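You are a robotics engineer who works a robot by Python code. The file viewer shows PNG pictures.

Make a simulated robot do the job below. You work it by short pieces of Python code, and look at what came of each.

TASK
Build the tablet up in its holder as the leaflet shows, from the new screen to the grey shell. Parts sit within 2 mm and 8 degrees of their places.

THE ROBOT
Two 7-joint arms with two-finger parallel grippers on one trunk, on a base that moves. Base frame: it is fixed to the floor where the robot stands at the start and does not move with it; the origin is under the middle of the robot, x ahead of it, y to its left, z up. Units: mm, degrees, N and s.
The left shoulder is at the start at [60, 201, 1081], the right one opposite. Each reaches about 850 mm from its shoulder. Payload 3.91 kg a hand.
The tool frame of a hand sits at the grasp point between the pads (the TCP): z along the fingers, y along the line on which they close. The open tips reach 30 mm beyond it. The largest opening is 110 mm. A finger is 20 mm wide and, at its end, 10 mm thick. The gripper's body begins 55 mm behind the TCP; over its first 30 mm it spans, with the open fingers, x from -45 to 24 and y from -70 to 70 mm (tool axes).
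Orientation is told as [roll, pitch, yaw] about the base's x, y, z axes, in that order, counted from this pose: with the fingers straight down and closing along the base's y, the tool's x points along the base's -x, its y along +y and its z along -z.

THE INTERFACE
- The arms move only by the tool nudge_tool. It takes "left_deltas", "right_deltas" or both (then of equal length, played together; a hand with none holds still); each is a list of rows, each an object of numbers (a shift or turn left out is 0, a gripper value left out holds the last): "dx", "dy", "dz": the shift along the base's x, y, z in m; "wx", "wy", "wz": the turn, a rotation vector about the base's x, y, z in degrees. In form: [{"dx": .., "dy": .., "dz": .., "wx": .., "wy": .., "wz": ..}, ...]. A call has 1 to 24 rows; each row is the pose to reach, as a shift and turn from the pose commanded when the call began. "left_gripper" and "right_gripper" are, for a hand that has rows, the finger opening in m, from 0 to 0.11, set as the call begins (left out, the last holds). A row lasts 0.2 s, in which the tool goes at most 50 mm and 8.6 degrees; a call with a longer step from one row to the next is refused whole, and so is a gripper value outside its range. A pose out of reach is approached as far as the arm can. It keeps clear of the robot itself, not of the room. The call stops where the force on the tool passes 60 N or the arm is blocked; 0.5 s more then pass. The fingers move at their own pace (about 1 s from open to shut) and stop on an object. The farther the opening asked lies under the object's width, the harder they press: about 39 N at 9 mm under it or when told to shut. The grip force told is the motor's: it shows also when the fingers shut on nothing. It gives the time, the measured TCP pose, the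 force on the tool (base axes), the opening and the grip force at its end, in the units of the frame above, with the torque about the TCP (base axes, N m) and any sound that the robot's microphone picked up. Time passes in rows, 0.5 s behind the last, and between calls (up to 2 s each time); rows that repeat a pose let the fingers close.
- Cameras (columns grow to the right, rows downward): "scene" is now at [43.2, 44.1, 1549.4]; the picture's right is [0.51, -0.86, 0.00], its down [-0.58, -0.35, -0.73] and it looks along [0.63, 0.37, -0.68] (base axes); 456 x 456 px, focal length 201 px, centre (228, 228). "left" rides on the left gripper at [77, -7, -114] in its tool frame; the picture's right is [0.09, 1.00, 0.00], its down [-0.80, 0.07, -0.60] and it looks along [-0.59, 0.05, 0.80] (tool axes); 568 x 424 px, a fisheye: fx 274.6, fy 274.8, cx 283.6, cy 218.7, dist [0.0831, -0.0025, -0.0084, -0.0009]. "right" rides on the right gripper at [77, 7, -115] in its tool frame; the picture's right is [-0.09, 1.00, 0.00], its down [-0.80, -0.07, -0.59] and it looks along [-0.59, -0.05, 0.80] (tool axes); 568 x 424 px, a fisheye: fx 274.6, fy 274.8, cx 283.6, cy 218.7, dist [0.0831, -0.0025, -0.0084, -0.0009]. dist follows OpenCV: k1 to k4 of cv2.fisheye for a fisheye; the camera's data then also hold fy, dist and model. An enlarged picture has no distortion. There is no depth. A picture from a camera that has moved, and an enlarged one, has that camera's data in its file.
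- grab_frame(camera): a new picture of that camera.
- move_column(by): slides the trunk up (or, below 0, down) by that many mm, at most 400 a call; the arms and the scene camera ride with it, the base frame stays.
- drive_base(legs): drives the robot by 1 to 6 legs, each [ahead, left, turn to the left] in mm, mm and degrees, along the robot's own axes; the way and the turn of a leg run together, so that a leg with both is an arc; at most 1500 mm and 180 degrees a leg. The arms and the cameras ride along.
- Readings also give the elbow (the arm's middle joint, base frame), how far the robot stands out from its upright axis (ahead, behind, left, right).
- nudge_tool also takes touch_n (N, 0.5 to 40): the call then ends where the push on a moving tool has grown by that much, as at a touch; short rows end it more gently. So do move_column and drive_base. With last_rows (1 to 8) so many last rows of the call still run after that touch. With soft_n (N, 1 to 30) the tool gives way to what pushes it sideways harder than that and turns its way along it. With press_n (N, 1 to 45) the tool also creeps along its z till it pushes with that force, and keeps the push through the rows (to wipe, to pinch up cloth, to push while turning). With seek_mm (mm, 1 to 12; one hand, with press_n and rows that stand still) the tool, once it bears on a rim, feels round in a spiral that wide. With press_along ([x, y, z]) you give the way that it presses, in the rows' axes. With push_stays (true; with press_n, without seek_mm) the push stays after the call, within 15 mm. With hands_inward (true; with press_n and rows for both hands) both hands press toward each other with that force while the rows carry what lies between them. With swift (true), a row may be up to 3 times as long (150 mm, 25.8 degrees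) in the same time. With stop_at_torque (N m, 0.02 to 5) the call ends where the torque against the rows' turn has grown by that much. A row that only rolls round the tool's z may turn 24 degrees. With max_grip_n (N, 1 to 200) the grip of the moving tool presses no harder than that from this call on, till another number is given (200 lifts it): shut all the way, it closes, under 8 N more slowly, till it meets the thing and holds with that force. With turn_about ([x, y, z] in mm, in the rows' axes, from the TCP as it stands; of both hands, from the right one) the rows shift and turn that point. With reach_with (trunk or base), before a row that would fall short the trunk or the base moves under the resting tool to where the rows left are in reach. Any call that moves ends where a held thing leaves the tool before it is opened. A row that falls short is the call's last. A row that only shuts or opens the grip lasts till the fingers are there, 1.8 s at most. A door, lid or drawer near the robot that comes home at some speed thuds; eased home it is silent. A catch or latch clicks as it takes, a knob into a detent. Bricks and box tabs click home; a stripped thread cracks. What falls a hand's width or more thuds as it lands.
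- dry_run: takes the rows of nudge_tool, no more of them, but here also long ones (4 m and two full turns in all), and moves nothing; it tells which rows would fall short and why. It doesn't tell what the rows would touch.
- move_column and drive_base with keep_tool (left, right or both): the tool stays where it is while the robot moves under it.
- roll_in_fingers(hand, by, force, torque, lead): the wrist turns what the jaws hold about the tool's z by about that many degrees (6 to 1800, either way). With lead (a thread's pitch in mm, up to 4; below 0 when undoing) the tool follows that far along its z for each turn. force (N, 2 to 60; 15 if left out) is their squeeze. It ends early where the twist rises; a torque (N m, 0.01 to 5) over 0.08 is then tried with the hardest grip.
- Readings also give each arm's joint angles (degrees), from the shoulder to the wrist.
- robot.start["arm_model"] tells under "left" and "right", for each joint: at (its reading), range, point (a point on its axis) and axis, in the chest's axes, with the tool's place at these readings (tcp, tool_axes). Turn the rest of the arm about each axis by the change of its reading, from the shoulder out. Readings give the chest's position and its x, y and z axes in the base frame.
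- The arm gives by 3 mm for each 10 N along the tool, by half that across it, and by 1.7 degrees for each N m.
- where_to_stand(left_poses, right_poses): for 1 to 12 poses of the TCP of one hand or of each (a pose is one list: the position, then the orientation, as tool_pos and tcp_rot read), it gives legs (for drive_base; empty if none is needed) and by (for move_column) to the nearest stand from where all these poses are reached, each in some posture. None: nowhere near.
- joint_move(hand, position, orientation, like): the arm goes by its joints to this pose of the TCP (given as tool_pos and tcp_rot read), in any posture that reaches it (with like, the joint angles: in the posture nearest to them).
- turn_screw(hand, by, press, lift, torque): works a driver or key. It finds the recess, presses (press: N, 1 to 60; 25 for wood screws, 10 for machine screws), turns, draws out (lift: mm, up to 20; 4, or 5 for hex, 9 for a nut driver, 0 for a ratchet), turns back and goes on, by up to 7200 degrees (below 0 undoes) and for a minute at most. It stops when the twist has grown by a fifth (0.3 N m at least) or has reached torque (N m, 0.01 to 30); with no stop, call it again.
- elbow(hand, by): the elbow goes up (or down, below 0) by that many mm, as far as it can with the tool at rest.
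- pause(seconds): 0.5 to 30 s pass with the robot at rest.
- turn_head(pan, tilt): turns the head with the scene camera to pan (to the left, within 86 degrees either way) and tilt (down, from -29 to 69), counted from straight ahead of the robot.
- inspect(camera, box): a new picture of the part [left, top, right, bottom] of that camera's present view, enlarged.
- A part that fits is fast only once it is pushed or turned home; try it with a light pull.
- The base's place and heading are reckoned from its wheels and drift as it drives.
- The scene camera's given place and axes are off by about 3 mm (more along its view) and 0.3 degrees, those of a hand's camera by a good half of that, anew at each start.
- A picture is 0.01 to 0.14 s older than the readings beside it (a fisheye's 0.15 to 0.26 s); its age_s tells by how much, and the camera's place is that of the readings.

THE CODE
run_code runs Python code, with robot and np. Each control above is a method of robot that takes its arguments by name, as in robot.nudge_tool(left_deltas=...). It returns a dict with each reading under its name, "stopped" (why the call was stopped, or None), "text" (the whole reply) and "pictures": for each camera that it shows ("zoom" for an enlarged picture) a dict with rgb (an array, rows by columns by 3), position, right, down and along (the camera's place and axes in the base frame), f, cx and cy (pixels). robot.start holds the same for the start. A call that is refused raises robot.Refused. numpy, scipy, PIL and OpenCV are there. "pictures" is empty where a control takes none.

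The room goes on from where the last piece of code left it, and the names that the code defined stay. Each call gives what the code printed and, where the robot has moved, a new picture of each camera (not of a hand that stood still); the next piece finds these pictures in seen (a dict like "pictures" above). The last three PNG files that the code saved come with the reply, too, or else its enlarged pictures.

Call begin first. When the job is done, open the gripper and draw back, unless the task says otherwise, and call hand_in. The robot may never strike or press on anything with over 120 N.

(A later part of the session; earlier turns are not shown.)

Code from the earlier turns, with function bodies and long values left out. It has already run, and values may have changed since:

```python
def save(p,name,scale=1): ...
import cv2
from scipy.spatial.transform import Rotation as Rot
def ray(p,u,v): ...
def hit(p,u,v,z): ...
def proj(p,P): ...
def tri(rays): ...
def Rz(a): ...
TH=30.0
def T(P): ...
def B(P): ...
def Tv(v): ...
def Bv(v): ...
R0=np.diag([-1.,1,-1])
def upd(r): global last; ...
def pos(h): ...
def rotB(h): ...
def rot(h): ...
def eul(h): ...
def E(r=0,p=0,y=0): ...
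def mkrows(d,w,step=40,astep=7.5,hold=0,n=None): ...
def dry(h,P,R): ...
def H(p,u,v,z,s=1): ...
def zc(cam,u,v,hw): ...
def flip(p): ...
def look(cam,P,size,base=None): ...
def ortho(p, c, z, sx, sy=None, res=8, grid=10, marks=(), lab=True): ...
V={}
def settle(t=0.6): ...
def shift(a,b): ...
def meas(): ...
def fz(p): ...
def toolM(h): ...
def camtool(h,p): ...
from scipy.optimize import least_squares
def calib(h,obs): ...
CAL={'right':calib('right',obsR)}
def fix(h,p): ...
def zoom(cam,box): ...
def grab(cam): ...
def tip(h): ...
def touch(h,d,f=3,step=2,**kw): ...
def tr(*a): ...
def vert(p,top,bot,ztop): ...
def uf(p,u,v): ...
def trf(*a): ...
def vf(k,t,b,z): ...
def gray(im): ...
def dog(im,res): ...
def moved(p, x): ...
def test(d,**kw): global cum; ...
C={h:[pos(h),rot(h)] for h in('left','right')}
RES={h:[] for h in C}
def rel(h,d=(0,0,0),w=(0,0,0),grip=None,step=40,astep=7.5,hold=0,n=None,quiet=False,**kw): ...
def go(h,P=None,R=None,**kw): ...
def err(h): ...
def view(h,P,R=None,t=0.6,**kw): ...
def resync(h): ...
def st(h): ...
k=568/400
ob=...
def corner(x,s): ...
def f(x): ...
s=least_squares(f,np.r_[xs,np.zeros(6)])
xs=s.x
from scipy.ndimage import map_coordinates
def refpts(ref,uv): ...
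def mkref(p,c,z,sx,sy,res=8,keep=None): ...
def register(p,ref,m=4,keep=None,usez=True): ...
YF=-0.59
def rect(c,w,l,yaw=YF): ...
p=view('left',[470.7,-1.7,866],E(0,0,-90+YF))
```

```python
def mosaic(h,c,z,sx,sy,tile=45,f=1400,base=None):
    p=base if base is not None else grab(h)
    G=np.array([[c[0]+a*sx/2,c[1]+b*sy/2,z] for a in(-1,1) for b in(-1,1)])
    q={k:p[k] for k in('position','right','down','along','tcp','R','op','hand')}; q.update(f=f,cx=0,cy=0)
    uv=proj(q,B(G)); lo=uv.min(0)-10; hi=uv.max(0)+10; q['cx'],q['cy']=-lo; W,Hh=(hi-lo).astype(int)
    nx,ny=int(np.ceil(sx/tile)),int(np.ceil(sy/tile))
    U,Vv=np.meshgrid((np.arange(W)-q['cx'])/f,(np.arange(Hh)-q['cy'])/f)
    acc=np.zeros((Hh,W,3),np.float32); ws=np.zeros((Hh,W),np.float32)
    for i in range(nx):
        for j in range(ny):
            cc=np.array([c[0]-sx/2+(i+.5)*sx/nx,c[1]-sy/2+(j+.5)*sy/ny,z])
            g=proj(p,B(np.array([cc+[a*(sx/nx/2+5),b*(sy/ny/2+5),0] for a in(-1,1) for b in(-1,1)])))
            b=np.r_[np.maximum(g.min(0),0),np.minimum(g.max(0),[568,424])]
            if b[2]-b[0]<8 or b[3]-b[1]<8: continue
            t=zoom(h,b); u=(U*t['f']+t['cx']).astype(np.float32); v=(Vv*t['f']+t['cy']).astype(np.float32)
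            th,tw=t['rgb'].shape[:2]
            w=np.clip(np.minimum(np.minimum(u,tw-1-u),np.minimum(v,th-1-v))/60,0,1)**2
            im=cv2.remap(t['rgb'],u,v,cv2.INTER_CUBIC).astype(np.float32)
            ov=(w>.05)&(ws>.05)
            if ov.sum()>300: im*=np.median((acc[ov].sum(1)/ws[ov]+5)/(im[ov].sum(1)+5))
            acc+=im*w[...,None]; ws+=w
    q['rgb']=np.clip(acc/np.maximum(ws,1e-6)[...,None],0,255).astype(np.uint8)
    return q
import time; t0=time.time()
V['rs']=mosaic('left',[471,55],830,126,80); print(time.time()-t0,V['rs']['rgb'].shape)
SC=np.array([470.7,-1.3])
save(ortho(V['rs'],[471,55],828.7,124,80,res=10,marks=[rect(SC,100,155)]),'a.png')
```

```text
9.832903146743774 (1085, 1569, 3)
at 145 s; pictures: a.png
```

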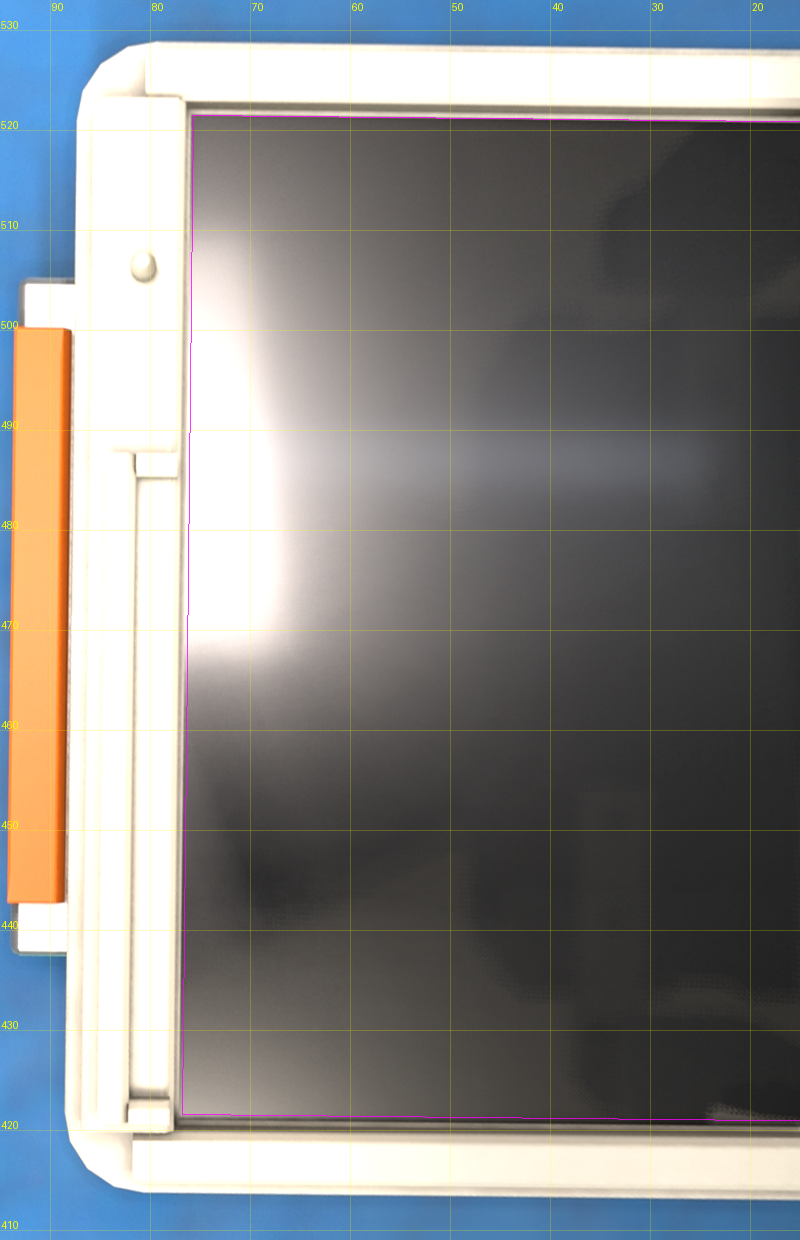

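```python
def mosaic(h,c,z,sx,sy,tile=45,f=1400,base=None):
    p=base if base is not None else grab(h)
    G=np.array([[c[0]+a*sx/2,c[1]+b*sy/2,z] for a in(-1,1) for b in(-1,1)])
    q={k:p[k] for k in('position','right','down','along','tcp','R','op','hand')}; q.update(f=f,cx=0,cy=0)
    uv=proj(q,B(G)); lo=uv.min(0)-40; hi=uv.max(0)+40; q['cx'],q['cy']=-lo; W,Hh=(hi-lo).astype(int)
    nx,ny=int(np.ceil(sx/tile)),int(np.ceil(sy/tile))
    U,Vv=np.meshgrid((np.arange(W)-q['cx'])/f,(np.arange(Hh)-q['cy'])/f)
    acc=np.zeros((Hh,W,3),np.float32); ws=np.zeros((Hh,W),np.float32)
    for i in range(nx):
        for j in range(ny):
            cc=np.array([c[0]-sx/2+(i+.5)*sx/nx,c[1]-sy/2+(j+.5)*sy/ny,z])
            g=proj(p,B(np.array([cc+[a*(sx/nx/2+5),b*(sy/ny/2+5),0] for a in(-1,1) for b in(-1,1)])))
            b=np.r_[np.maximum(g.min(0),0),np.minimum(g.max(0),[568,424])]
            if b[2]-b[0]<8 or b[3]-b[1]<8: continue
            t=zoom(h,b); u=(U*t['f']+t['cx']).astype(np.float32); v=(Vv*t['f']+t['cy']).astype(np.float32)
            th,tw=t['rgb'].shape[:2]
            w=np.clip(np.minimum(np.minimum(u,tw-1-u),np.minimum(v,th-1-v))/60,0,1)**2
            im=cv2.remap(t['rgb'],u,v,cv2.INTER_CUBIC).astype(np.float32)
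            ov=(w>.05)&(ws>.05)
            if ov.sum()>300: im*=np.median((acc[ov].sum(1)/ws[ov]+5)/(im[ov].sum(1)+5))
            acc+=im*w[...,None]; ws+=w
    im=acc/np.maximum(ws,1e-6)[...,None]; im*=225/np.percentile(im.max(2)[ws>.05],98)
    q['rgb']=np.clip(im,0,255).astype(np.uint8)
    return q
def Fc(X,Y):   # frame axes, origin at the screen pocket's middle
    d=np.stack([np.asarray(X)-SC[0],np.asarray(Y)-SC[1]],-1)@Rz(YF)[:2,:2]; return d[...,0],d[...,1]
def Wc(a,b,z=None):
    P=SC+Rz(YF)[:2,:2]@[a,b]; return P if z is None else np.r_[P,z]
def keepS(X,Y):
    a,b=Fc(X,Y); return ((b>80.5)&(b<86.5)&(abs(a)<56))|((abs(a)>53.5)&(abs(a)<58.5)&(b<86.5))
V['rs']=mosaic('left',[471,65],832,126,55,tile=55)
refS=mkref(V['rs'],[471,66],832.5,118,44,keep=keepS)
p=view('left',[470.7,-1.7,870]); z=mosaic('left',[471,65],832,126,55,tile=55); q=register(z,refS); print(q['corr'],q['cc'],q['tcp'],C['left'][0])
go('left',[470.7,-1.7,910])
RS=E(0,0,-0.4)@E(-5.5,0,0); RG=RS@E(0,0,-90); tipG=np.array([667.7,178.3,812.2])+RS@[0,0,-2.7]; tcpG=tipG+RS@[0,0,30]
go('left',[667,178,900],RG,grip=105)
p=view('left',tcpG+RS@[0,0,12]); st('left')
V['g']=mosaic('left',[667,205],810,140,110,tile=70)
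save(V['g'],'a.png',0.7)
```

```text
[-0.78  0.61 -0.19  0.  ] 0.9985486860587213 [470.43  -1.24 870.41] [470.7  -1.7 870. ]
left pos [667.64 181.38 851.1 ] cmd [667.73 182.07 851.32] rpy [  0.2  -5.6 -90.6] F [-0.24 -0.21  0.2 ] open 104.5 grip 0.1 []
at 150 s; pictures: scene, left, a.png
```

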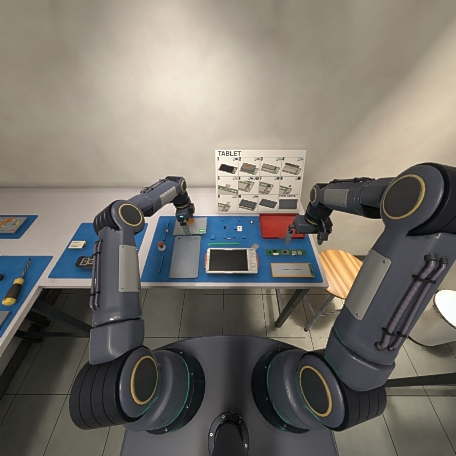

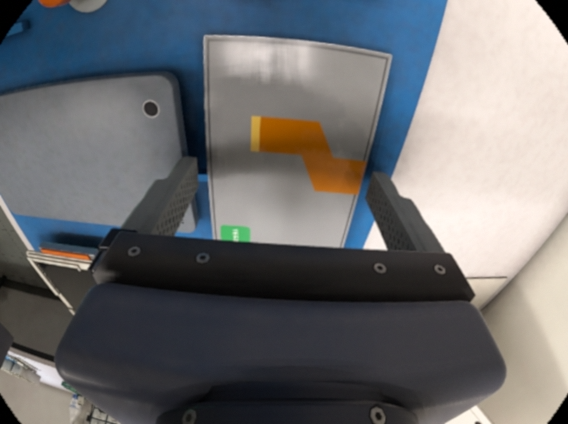

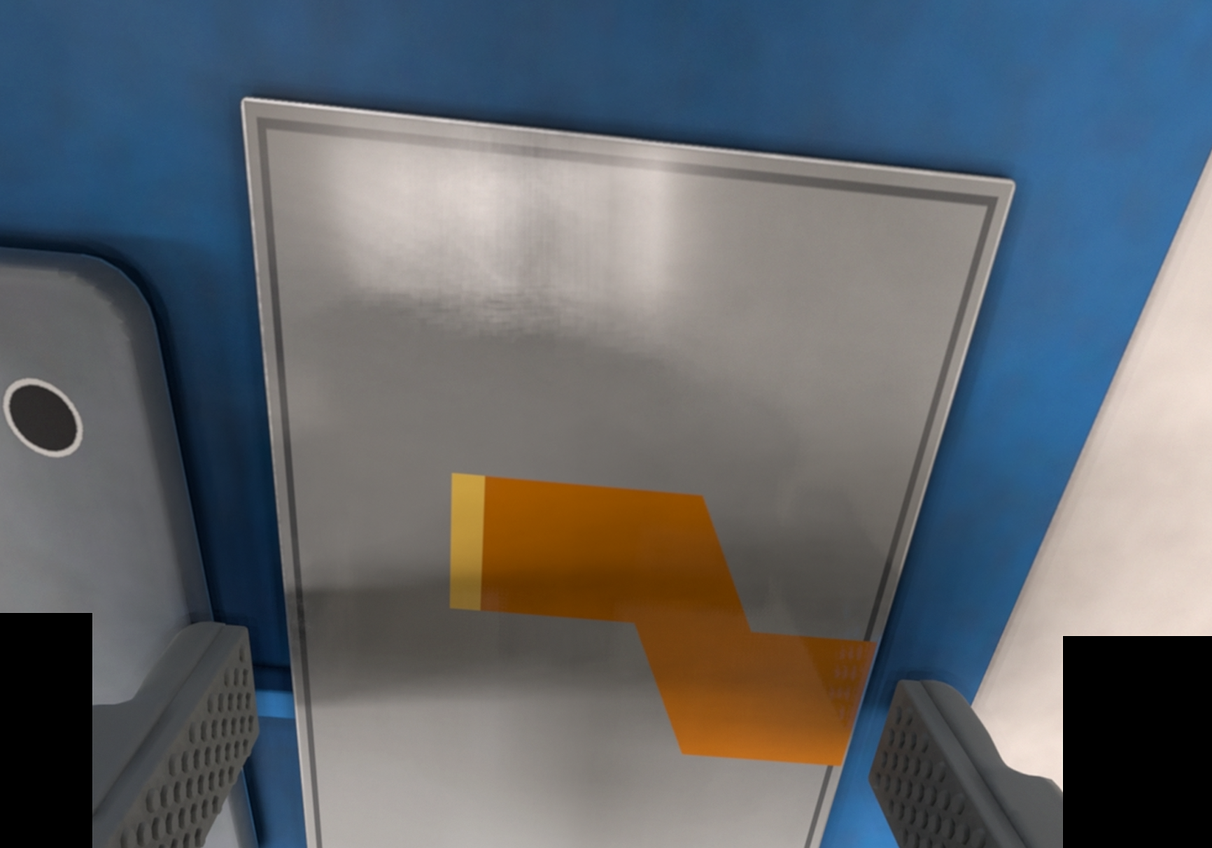

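```python
def canon(p,yaw):
    q=dict(p); R=E(0,0,yaw); M=Rz(TH)@R@R0; ct,Rt=CAL[p['hand']]
    q['position']=B([0,0,30.])+M@ct; q['right'],q['down'],q['along']=Rt@M.T; q['tcp']=np.array([0,0,30.]); q['R']=R
    return q
def edge(p,z,A,Bp,w=2.5,n=25,sign=0,pick='max'):
    # strongest step across the segment A-B on the plane z; gives the fitted offsets (to the left of A->B) at both ends
    A=np.array(A,float);Bp=np.array(Bp,float); t=(Bp-A)/np.linalg.norm(Bp-A); nn=np.array([-t[1],t[0]]); s=np.arange(-w,w,0.05); out=[]; fs=np.linspace(0,1,n)
    img=p['rgb'].astype(np.float32)
    for f in fs:
        pr=0
        for e in(-.4,0,.4):
            P=A+f*(Bp-A)+e*t+s[:,None]*nn; uv=proj(p,B(np.c_[P,np.full(len(s),z)]))
            pr=pr+np.stack([map_coordinates(img[...,c],[uv[:,1],uv[:,0]],order=1) for c in range(3)],1)
        pr=pr@np.array(sign,float) if np.ndim(sign) else pr.sum(1)*(sign or 1)
        g=np.gradient(cv2.GaussianBlur(pr.astype(np.float32)[None],(0,0),2)[0]); g=g if np.ndim(sign) or sign else abs(g)
        out.append(s[g.argmax()])
    out=np.array(out); r=least_squares(lambda x:x[0]+(x[1]-x[0])*fs-out,[np.median(out)]*2,loss='cauchy',f_scale=.1)
    return A+r.x[0]*nn,Bp+r.x[1]*nn,round(float(np.median(abs(r.fun))),2)
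q=canon(V['g'],-90)
save(ortho(q,[0,30],-9.3,140,110,res=7),'a.png')
for A,Bp in(([-40,77.5],[40,77.5]),([50,70],[50,15]),([-50,15],[-50,70])): print(edge(q,-9.3,A,Bp,sign=[-1,0,0]))
```

```text
(array([-40.  ,  77.29]), array([40. , 77.4]), 0.01)
(array([51.46, 70.  ]), array([51.39, 15.  ]), 0.01)
(array([-49.25,  15.  ]), array([-49.25,  70.  ]), 0.0)
at 150 s; pictures: a.png
```

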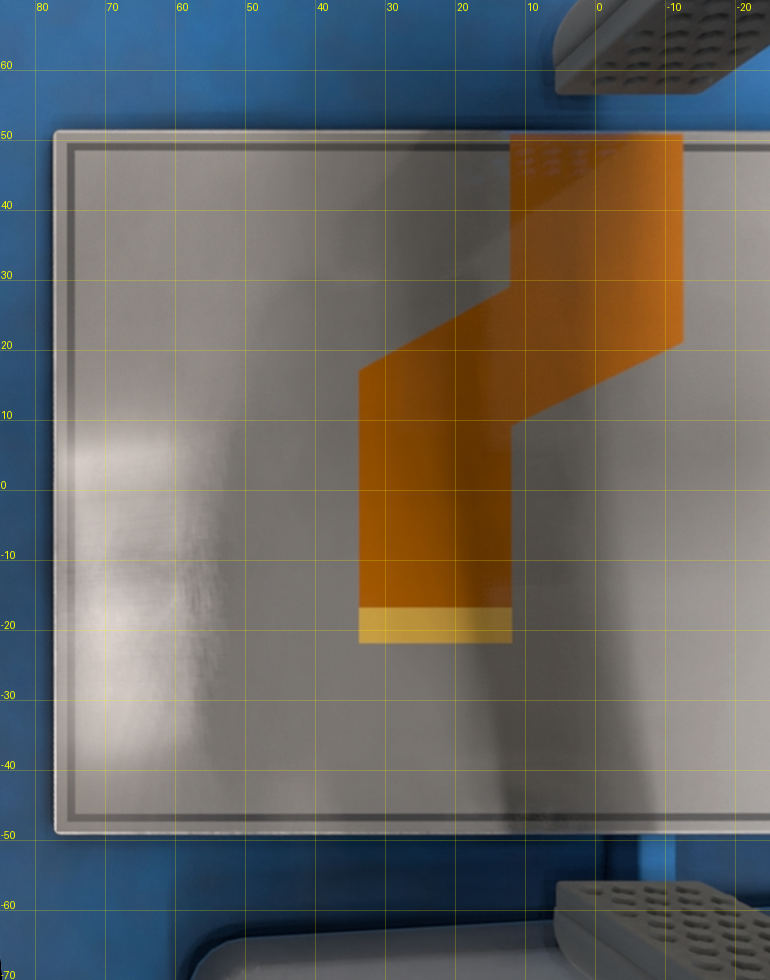

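```python
rel('left',[1.1,0,0]); r=touch('left',RS@[0,0,-12.5],f=2.5,step=1); settle(); st('left')
V['g']=mosaic('left',[667,205],810,140,110,tile=70); q=canon(V['g'],-90)
for A,Bp in(([-40,77.5],[40,77.5]),([50,70],[50,15]),([-50,15],[-50,70])): print(edge(q,3,A,Bp,sign=[-1,0,0]))
b=grab('left'); za=look('left',tip('left')+[-52,0,0],40,b); zb=look('left',tip('left')+[52,0,0],40,b)
save(np.hstack([za['rgb'],zb['rgb']]),'a.png')
```

```text
left pos [669.03 181.39 839.4 ] cmd [668.82 180.87 838.88] rpy [  0.2  -5.6 -90.6] F [-0.64  0.49  0.  ] open 104.5 grip 0.0 []
(array([-40.  ,  78.02]), array([40.  , 78.11]), 0.01)
(array([49.4, 70. ]), array([49.4, 15. ]), 0.0)
(array([-50.85,  15.  ]), array([-50.85,  70.  ]), 0.0)
at 154 s; pictures: scene, left, a.png
```

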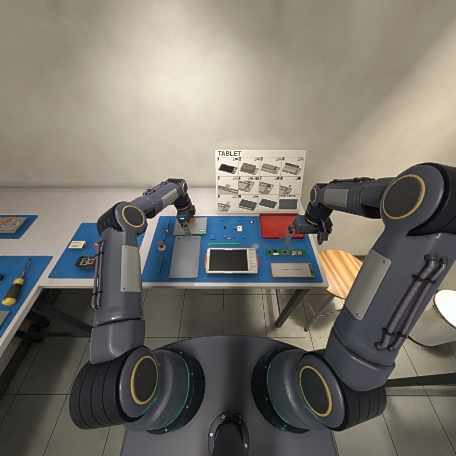

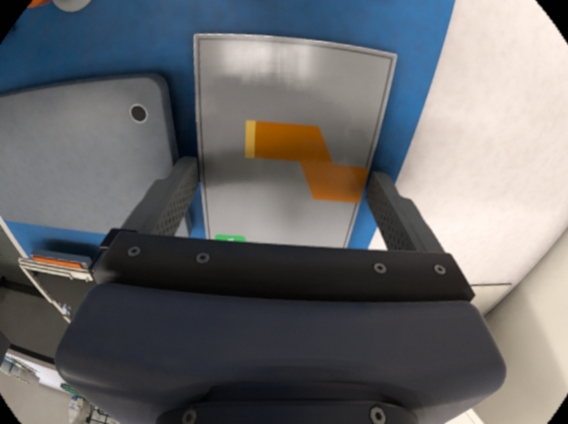

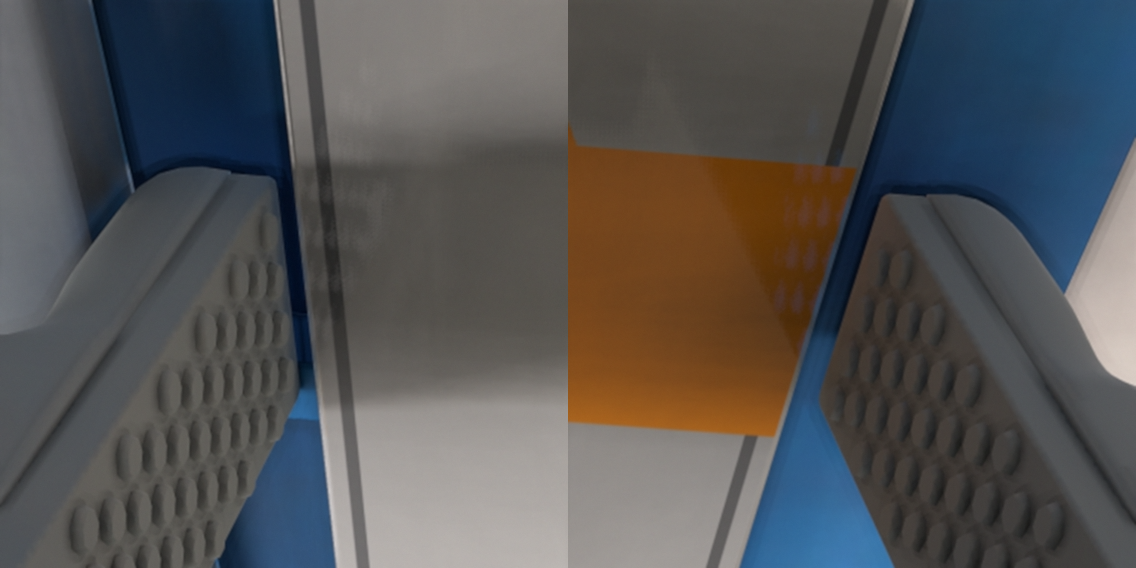

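```python
r=rel('left',[-0.6,0,0]); r=rel('left',grip=80,hold=6,max_grip_n=15); settle(); st('left')
r=rel('left',[0,0,15],step=3); settle(); st('left')
V['g']=mosaic('left',[667,205],825,140,110,tile=70); q=canon(V['g'],-90)
for A,Bp in(([-40,77.5],[40,77.5]),([50,70],[50,15]),([-50,15],[-50,70])): print(edge(q,3,A,Bp,sign=[-1,0,0]))
```

```text
left pos [668.36 180.04 839.  ] cmd [668.22 180.87 838.88] rpy [ -0.1  -5.5 -90.4] F [0.  0.  0.1] open 100.2 grip 14.3 []
left pos [668.75 180.51 853.7 ] cmd [668.22 180.87 853.88] rpy [ -0.1  -5.5 -90.4] F [-0.09 -0.76 -0.4 ] open 100.2 grip 14.2 []
(array([-40.  ,  78.19]), array([40.  , 78.24]), 0.01)
(array([50.11, 70.  ]), array([50.06, 15.  ]), 0.01)
(array([-50.32,  15.  ]), array([-50.31,  70.  ]), 0.02)
at 160 s; pictures: scene, left, 446_zoom.png, 447_zoom.png, 448_zoom.png
```

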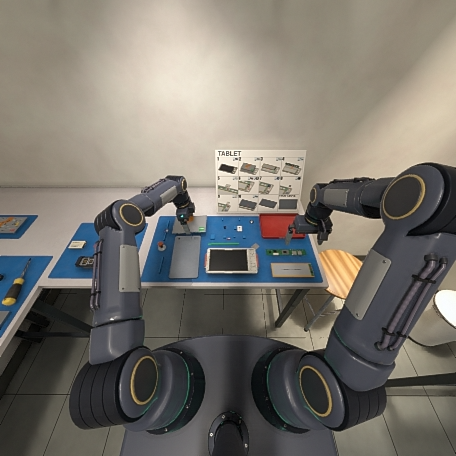

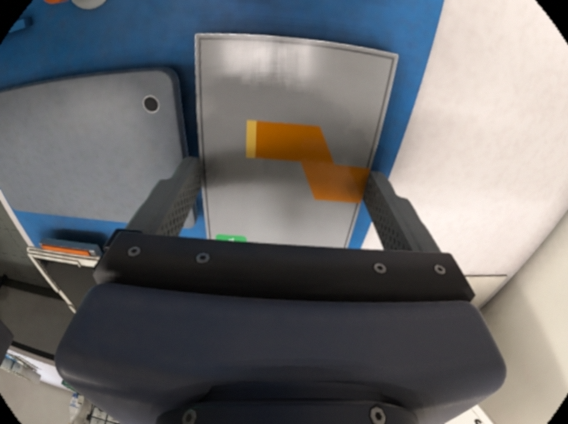

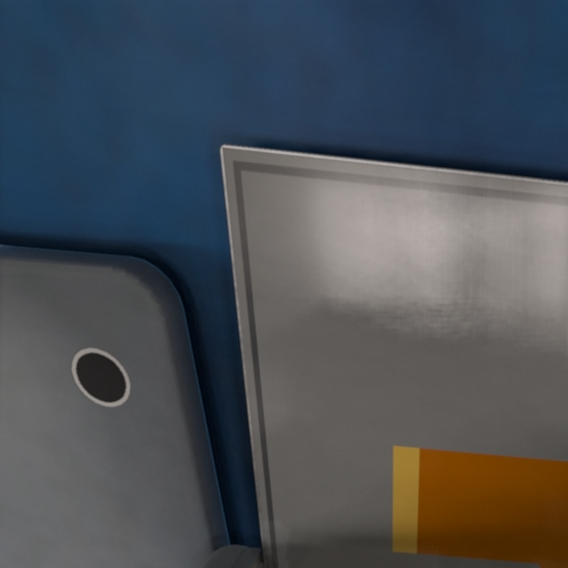

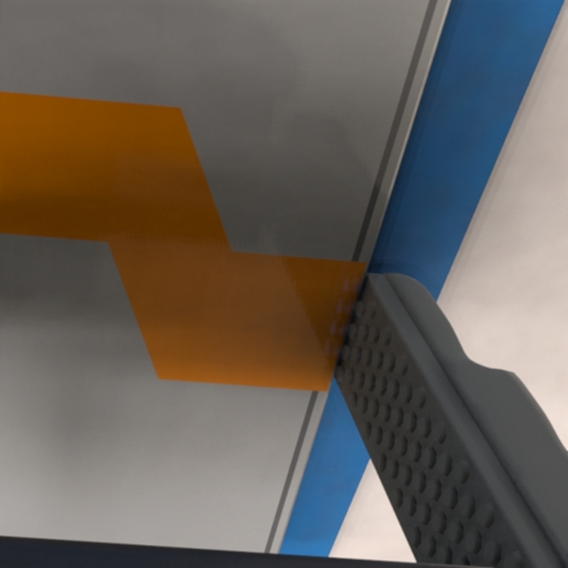

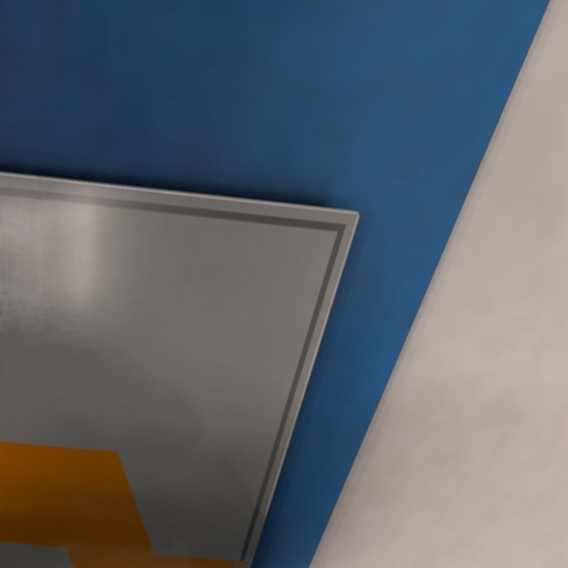

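```python
rel('left',[0,0,45],step=15)
go('left',[470.8,-1.9,900],E(0,0,-90+YF),step=20,astep=2)
p=view('left',[470.8,-1.9,867],step=10)
def chkS():
    z=mosaic('left',[471,58],833,126,70,tile=63); q=register(z,refS); c=canon(z,-90)
    e=[edge(c,3,A,Bp,sign=[-1,0,0],w=1.5) for A,Bp in(([-40,78],[40,78]),([50,70],[50,30]),([-50,30],[-50,70]))]
    yaw=Rot.from_matrix(q['R']).as_euler('xyz',degrees=True)[2]+90
    print('tcp',q['tcp'],'yaw',round(yaw,2),'cc',round(q['cc'],3),'cmd',C['left'][0],'held',[np.r_[x[0],x[1]] for x in e])
    return q
q=chkS(); st('left')
save(ortho(q,[471,60],q['tcp'][2]-27,124,64,res=9,marks=[rect(SC,100,155)]),'a.png')
```

```text
tcp [470.99  -1.82 867.89] yaw -0.59 cc 0.956 cmd [470.8  -1.9 867. ] held [array([-40.  ,  78.15,  40.  ,  78.14]), array([49.98, 70.  , 49.88, 30.  ]), array([-50.2,  30. , -50.2,  70. ])]
left pos [469.85  -2.8  867.4 ] cmd [470.8  -1.9 867. ] rpy [  0.   -0.2 -90.5] F [-0.33  0.42 -0.1 ] open 100.2 grip 14.1 []
at 166 s; pictures: scene, left, a.png
```

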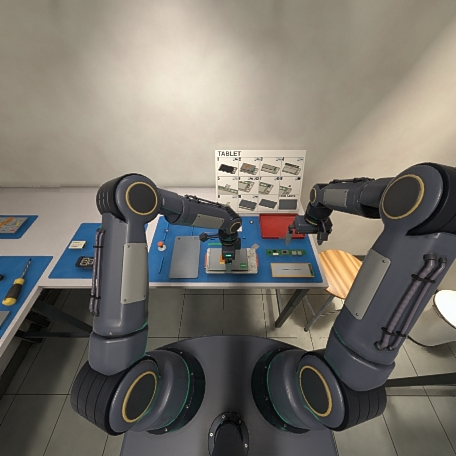

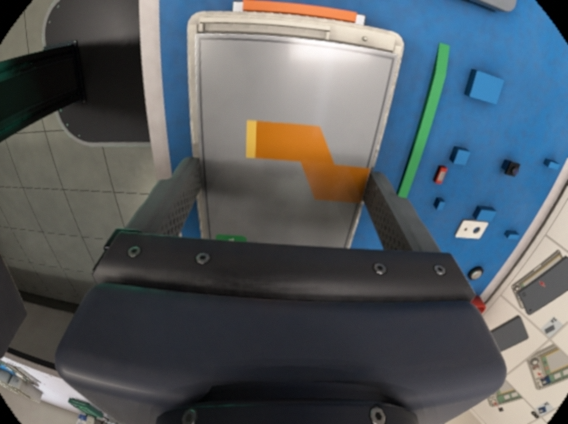

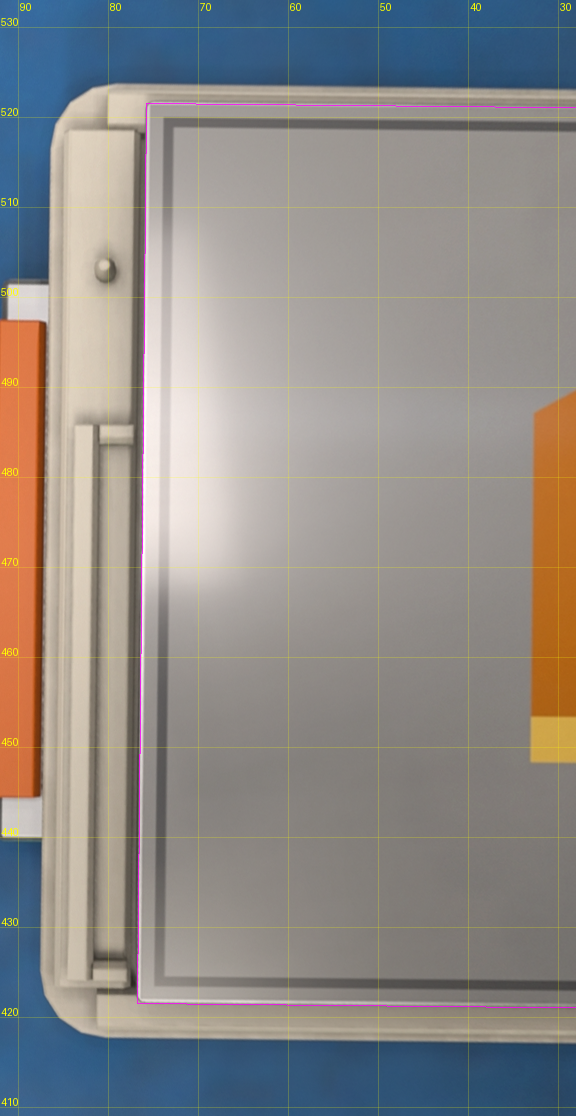

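```python
r=touch('left',[0,0,-12],f=3,step=0.8); settle(); st('left')
q=chkS()
save(ortho(q,[471,60],832,124,64,res=9),'a.png')
```

```text
STOPPED stopped in row 14 (left hand): the force on the tool changed by as much as was asked; the commanded pose now lies on the row's line, as far along as the tool got
left pos [470.85  -2.46 858.8 ] cmd [470.8  -1.9 858.8] rpy [ -0.1  -0.2 -90.6] F [-1.73  1.81 -0.8 ] open 100.2 grip 14.2 []
tcp [470.54  -1.67 859.18] yaw -0.61 cc 0.997 cmd [470.8  -1.9 858.8] held [array([-40.  ,  78.15,  40.  ,  78.15]), array([50., 70., 50., 30.]), array([-50.3,  30. , -50.3,  70. ])]
at 170 s; pictures: scene, left, a.png
```

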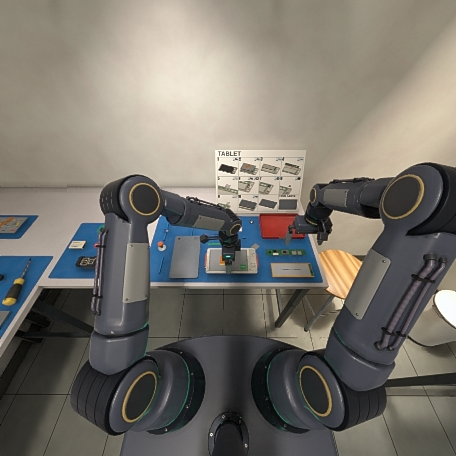

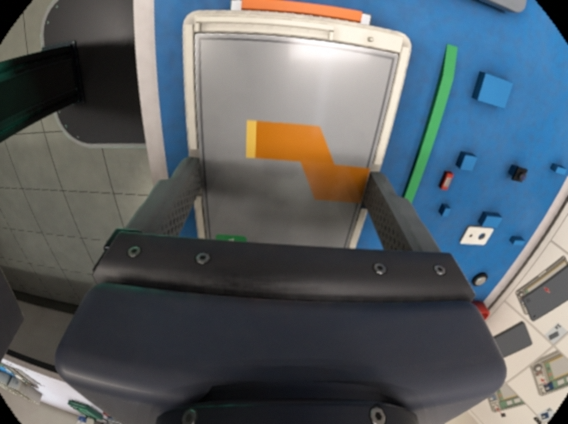

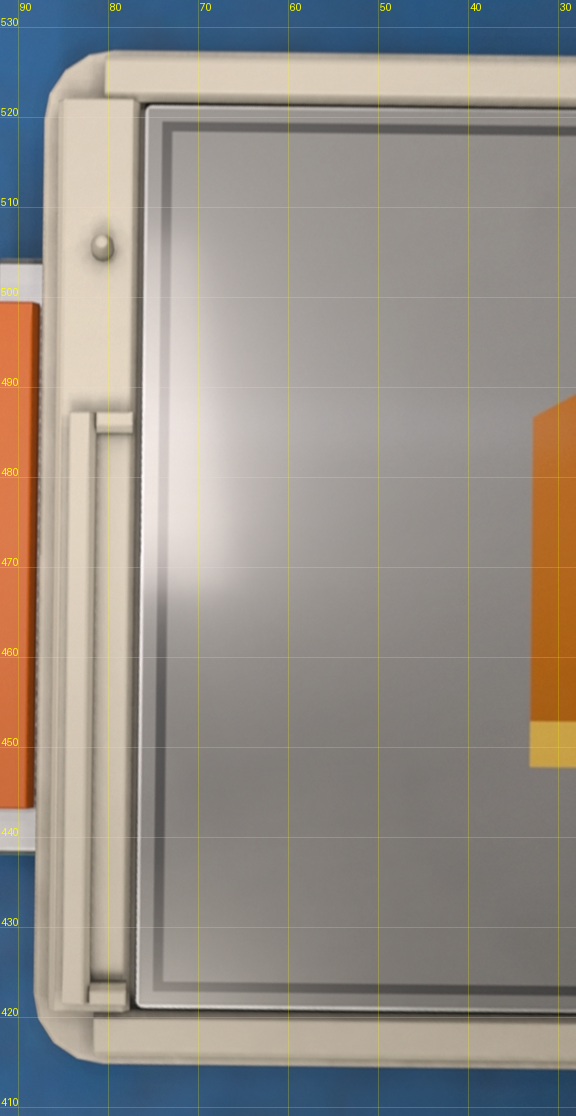

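```python
rel('left',grip=108,hold=4); rel('left',[0,0,12],step=3); st('left')
p=view('left',[470.8,20,885]); a=mosaic('left',[471,70],832,126,40,tile=63)
go('left',[500,60,940]); view('left',[520,260,960],E(0,0,-45))
go('right',[470,-150,930],E(0,0,90+YF))
p=view('right',[470,-30,890]); b=mosaic('right',[471,-85],832,126,50,tile=45)
save(np.hstack([ortho(a,[471,72],832,124,36,res=9),ortho(b,[471,-85],832,124,50,res=9)]),'a.png')
```

```text
left pos [471.38  -1.14 871.2 ] cmd [470.8  -1.9 870.8] rpy [ -0.1  -0.1 -90.6] F [ 0.16 -0.32  0.4 ] open 108.3 grip 0.0 []
at 182 s; pictures: scene, right, left, a.png
```

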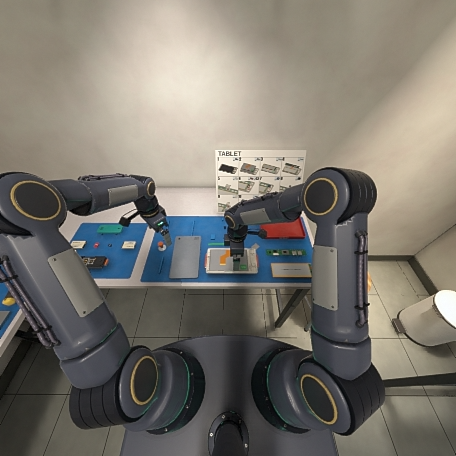

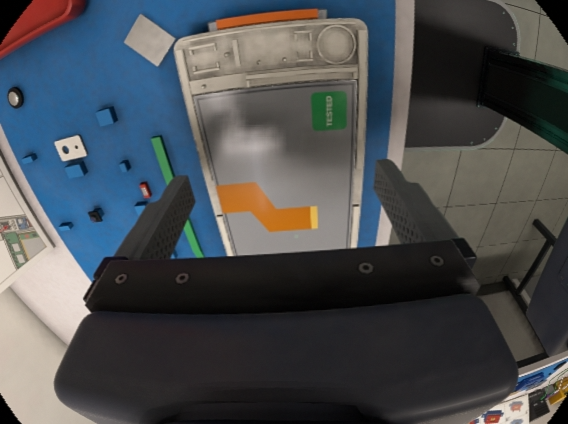

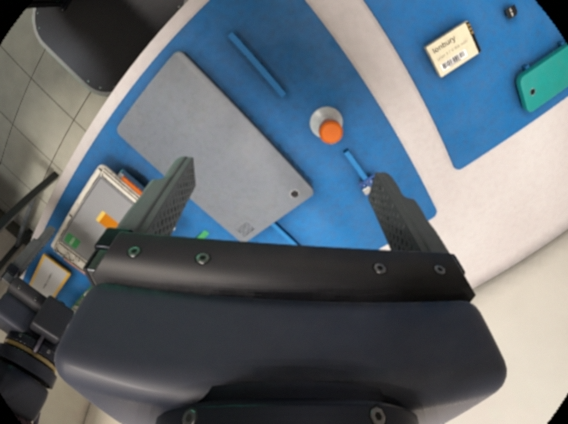

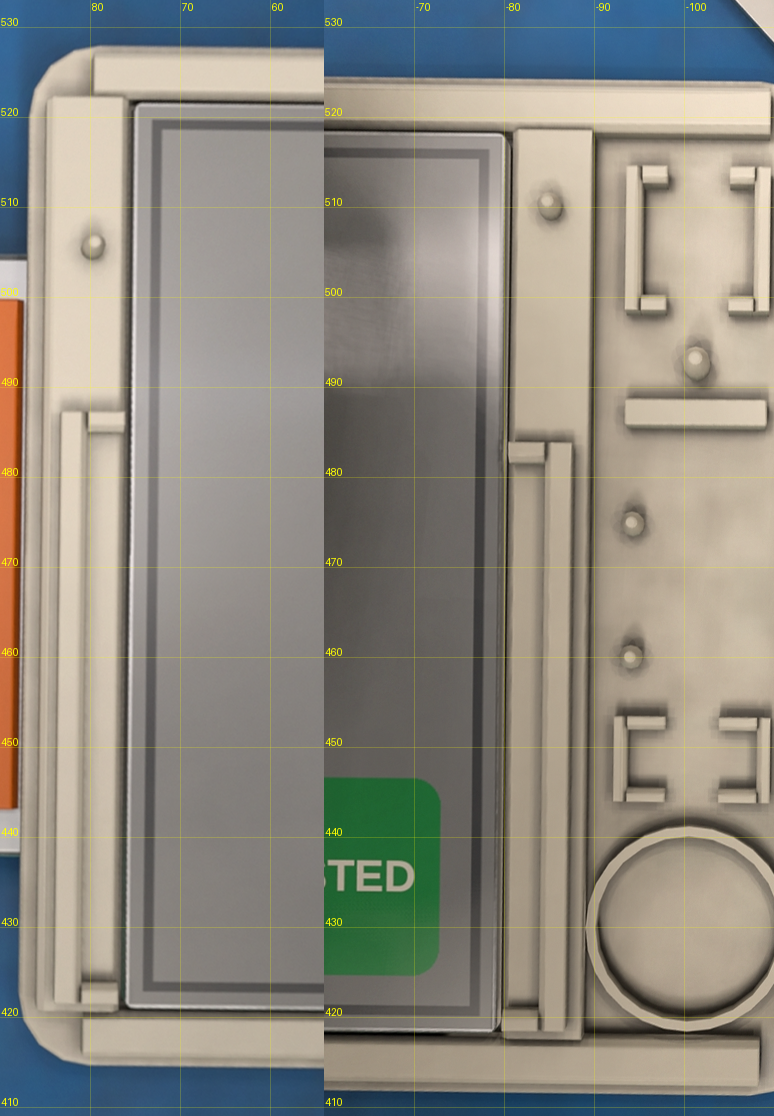

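```python
p=view('right',[470,-5,872],E(0,0,90+YF),step=15); m=mosaic('right',[471,-85],832,130,70,tile=45)
for z in (832,):
    e=[edge(m,z,A,Bp,sign=[1,1,1],w=1.6) for A,Bp in(([455,-79.5],[500,-80]),([518.6,-78],[518.8,-55]),([418.8,-55],[418.6,-78]))]; print(e)
print(m['tcp'],C['right'][0],Rot.from_matrix(m['R']).as_euler('xyz',degrees=True))
save(ortho(m,[470,-87],832,120,66,res=12,grid=5),'a.png')
```

```text
[(array([455.01, -78.39]), array([500.01, -78.84]), 0.01), (array([519.48, -78.01]), array([519.71, -55.01]), 0.01), (array([419.65, -55.01]), array([419.44, -78.01]), 0.01)]
[469.72  -3.42 872.2 ] [470.  -5. 872.] [-0.1 -0.4 89.1]
at 183 s; pictures: scene, right, a.png
```

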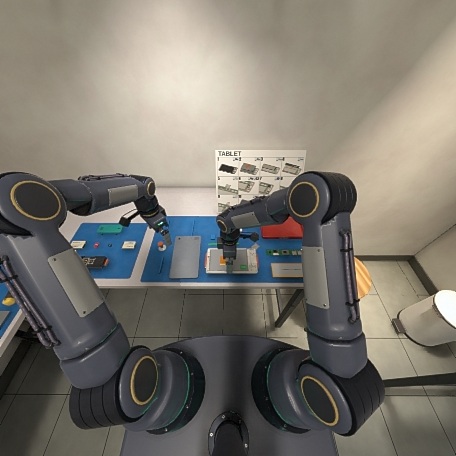

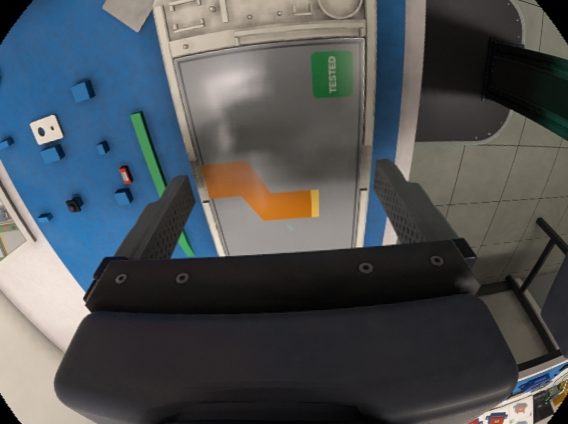

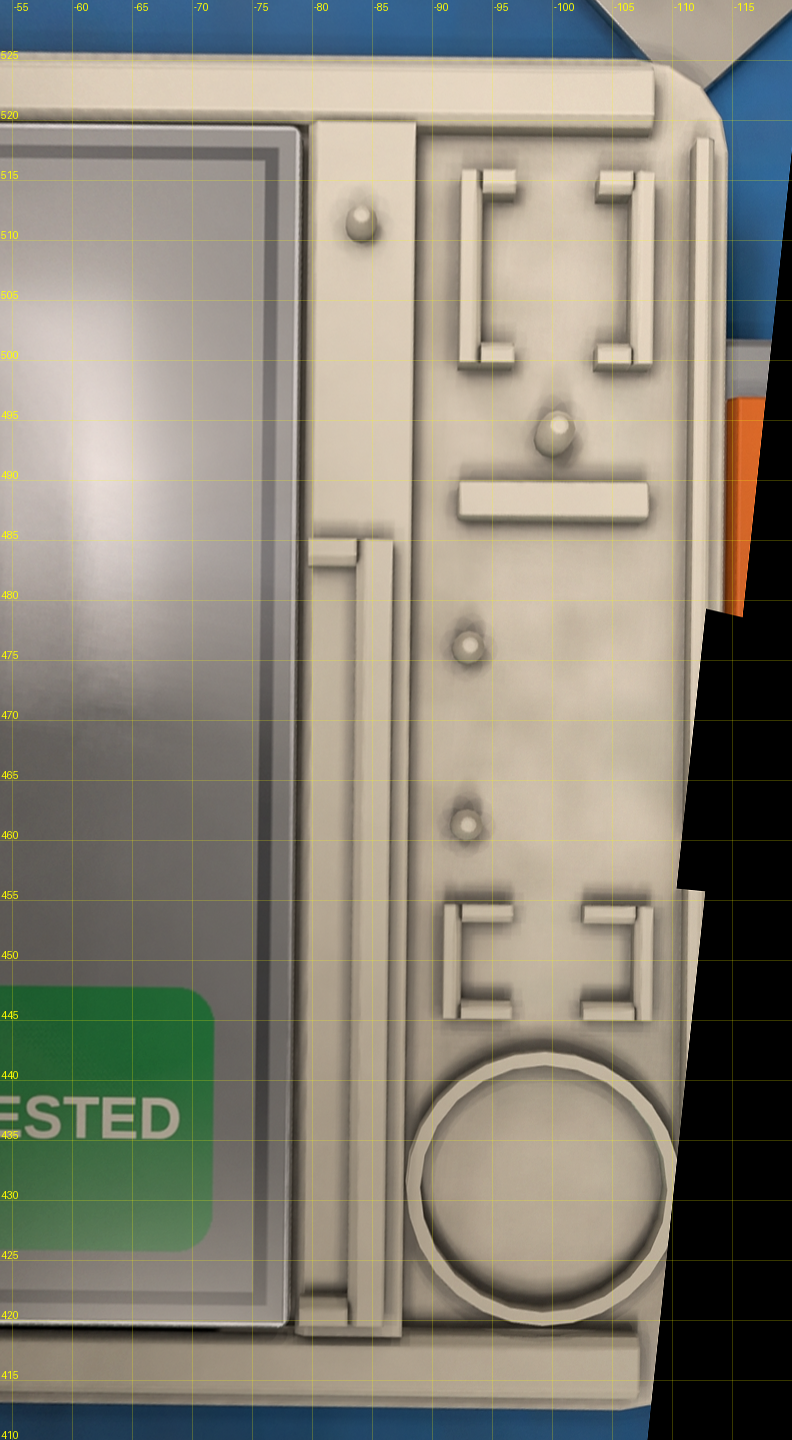

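```python
MASTER=m; resync('right')
def keepR(X,Y):
    a,b=Fc(X,Y); return (b<-85.8)&(b>-107)&(abs(a)<50)
refB=mkref(m,[470,-98],831.5,104,26,keep=keepR)
go('right',[450,-100,910])
p=view('right',[432,-262,900],E(0,0,90+YF),grip=80); b1=mosaic('right',[432,-310],812,80,100,tile=50)
p=view('right',[432,-190,880]); b2=mosaic('right',[432,-215],812,80,100,tile=50)
p=view('right',[400,-262,875],E(0,-15,0),grip=110); b3=look('right',[402,-262,806],70,p)
save(np.hstack([ortho(b2,[432,-215],812,80,100,res=7),ortho(b1,[432,-310],812,80,100,res=7)]),'a.png'); save(fz(b3),'b.png')
```

```text
resync right [-0.44  0.6   0.07  0.17 -0.1  -0.27] [0.83 0.73 0.19 0.33 0.   0.05] 3
at 192 s; pictures: scene, right, a.png, b.png
```

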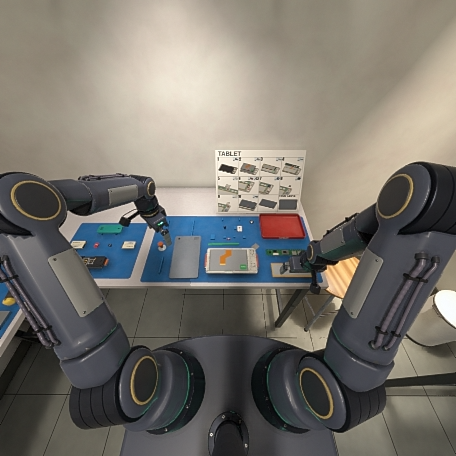

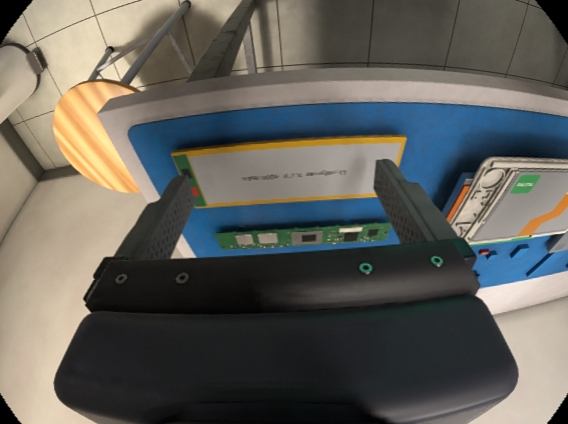

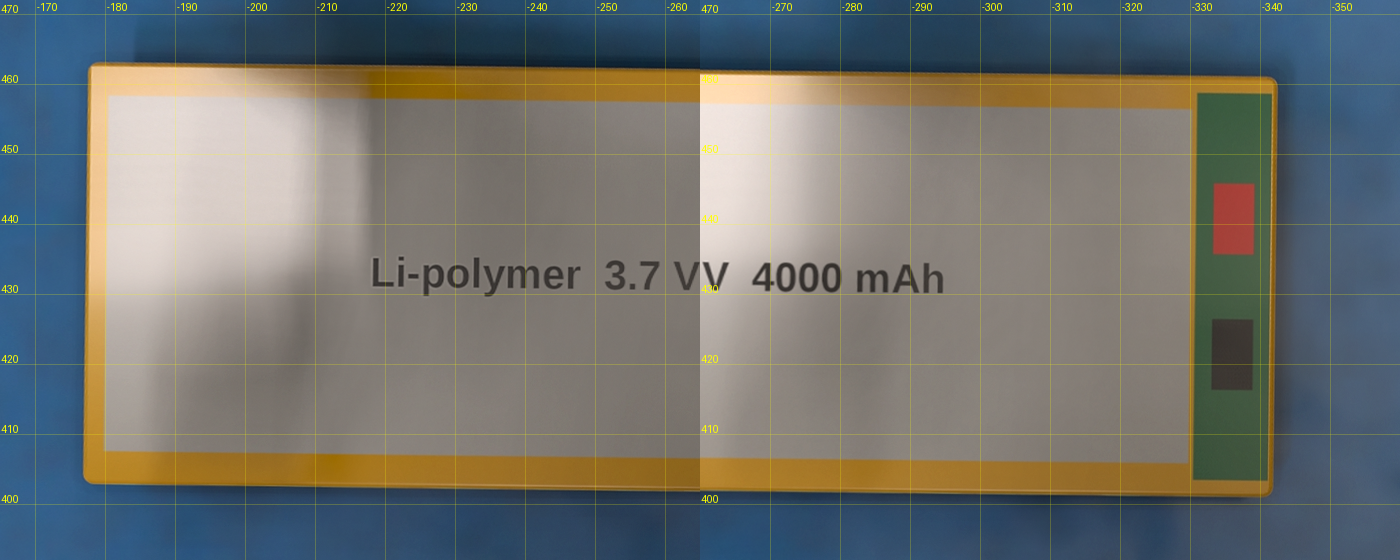

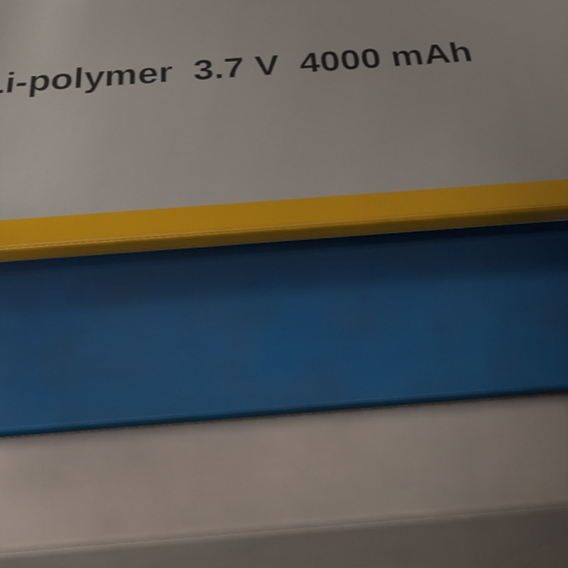

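```python
def zmatch(pa,pb,c,sx,sy,zs,res=8):
    out=[]
    for z in zs:
        A=ortho(pa,c,z,sx,sy,res,grid=0); Bb=ortho(pb,c,z,sx+16,sy+16,res,grid=0)
        cc=cv2.matchTemplate(dog(Bb,res),dog(A,res),cv2.TM_CCOEFF_NORMED); j,i=np.unravel_index(cc.argmax(),cc.shape)
        out.append((z,round(8-j/res,2),round(8-i/res,2),round(float(cc.max()),2)))
    return out
print(zmatch(b1,b3,[432,-280],10,26,[806,809,812,815]))
print(zmatch(b2,b3,[432,-252],10,24,[806,809,812,815]))
print(T(b1['position']),T(b2['position']),T(b3['position']))
print('thick',vf(b3,(284,223),(284,241),812), RES['right'])
save(ortho(b3,[415,-262],812,60,60,res=10,grid=5),'a.png')
```

```text
[(806, np.float64(7.62), np.float64(-3.12), 0.95), (809, np.float64(5.0), np.float64(-1.75), 0.96), (812, np.float64(2.38), np.float64(-0.25), 0.96), (815, np.float64(-0.12), np.float64(1.12), 0.97)]
[(806, np.float64(7.62), np.float64(0.25), 0.97), (809, np.float64(5.0), np.float64(0.38), 0.99), (812, np.float64(2.38), np.float64(0.62), 0.98), (815, np.float64(-0.12), np.float64(0.75), 0.97)]
[ 422.82 -340.49 1012.58] [ 421.95 -269.21  993.08] [ 295.76 -255.78  963.8 ]
thick 4.25 [array([ 0.22, -1.17,  0.  ,  0.1 , -0.2 , -0.21]), array([-0.65, -1.88,  0.5 ,  0.1 , -0.2 , -0.21]), array([-0.43, -1.72, -0.1 , -0.1 , -0.  ,  0.07])]
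at 192 s; pictures: a.png
```

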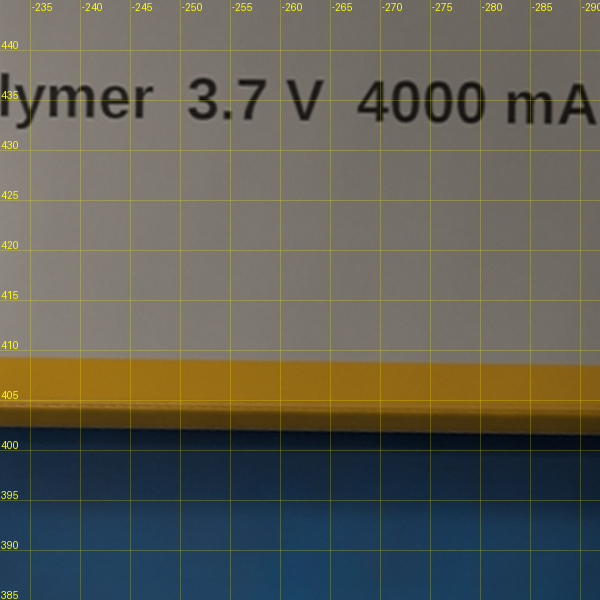

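```python
go('right',[430,-260,890],E(0,0,45),grip=76); p=view('right',[432.1,-260.1,850],E(0,0,89.3),step=20)
def chkB(zt,w=2.5):
    z=mosaic('right',tip('right')[:2]+[0,-55],tip('right')[2]+zt,76,70,tile=40); c=canon(z,90)
    e=[edge(c,zt,A,Bp,sign=[1,0,-1],w=w) for A,Bp in(([-22,-82],[22,-82]),([30,-75],[30,-25]),([-30,-25],[-30,-75]))]
    print([np.r_[x[0],x[1],x[2]] for x in e]); return z,c
z,c=chkB(-6); st('right'); save(ortho(c,[0,-50],-6,76,76,res=7),'a.png')
```

```text
[array([-22.  , -80.64,  22.  , -80.68,   0.01]), array([ 29.32, -75.  ,  29.37, -25.  ,   0.01]), array([-30., -25., -30., -75.,   0.])]
right pos [ 432.84 -260.29  849.4 ] cmd [ 432.1 -260.1  850. ] rpy [-0.3 -0.1 89.4] F [-0.97 -0.48 -0.2 ] open 76.2 grip 0.0 []
at 196 s; pictures: scene, right, a.png
```

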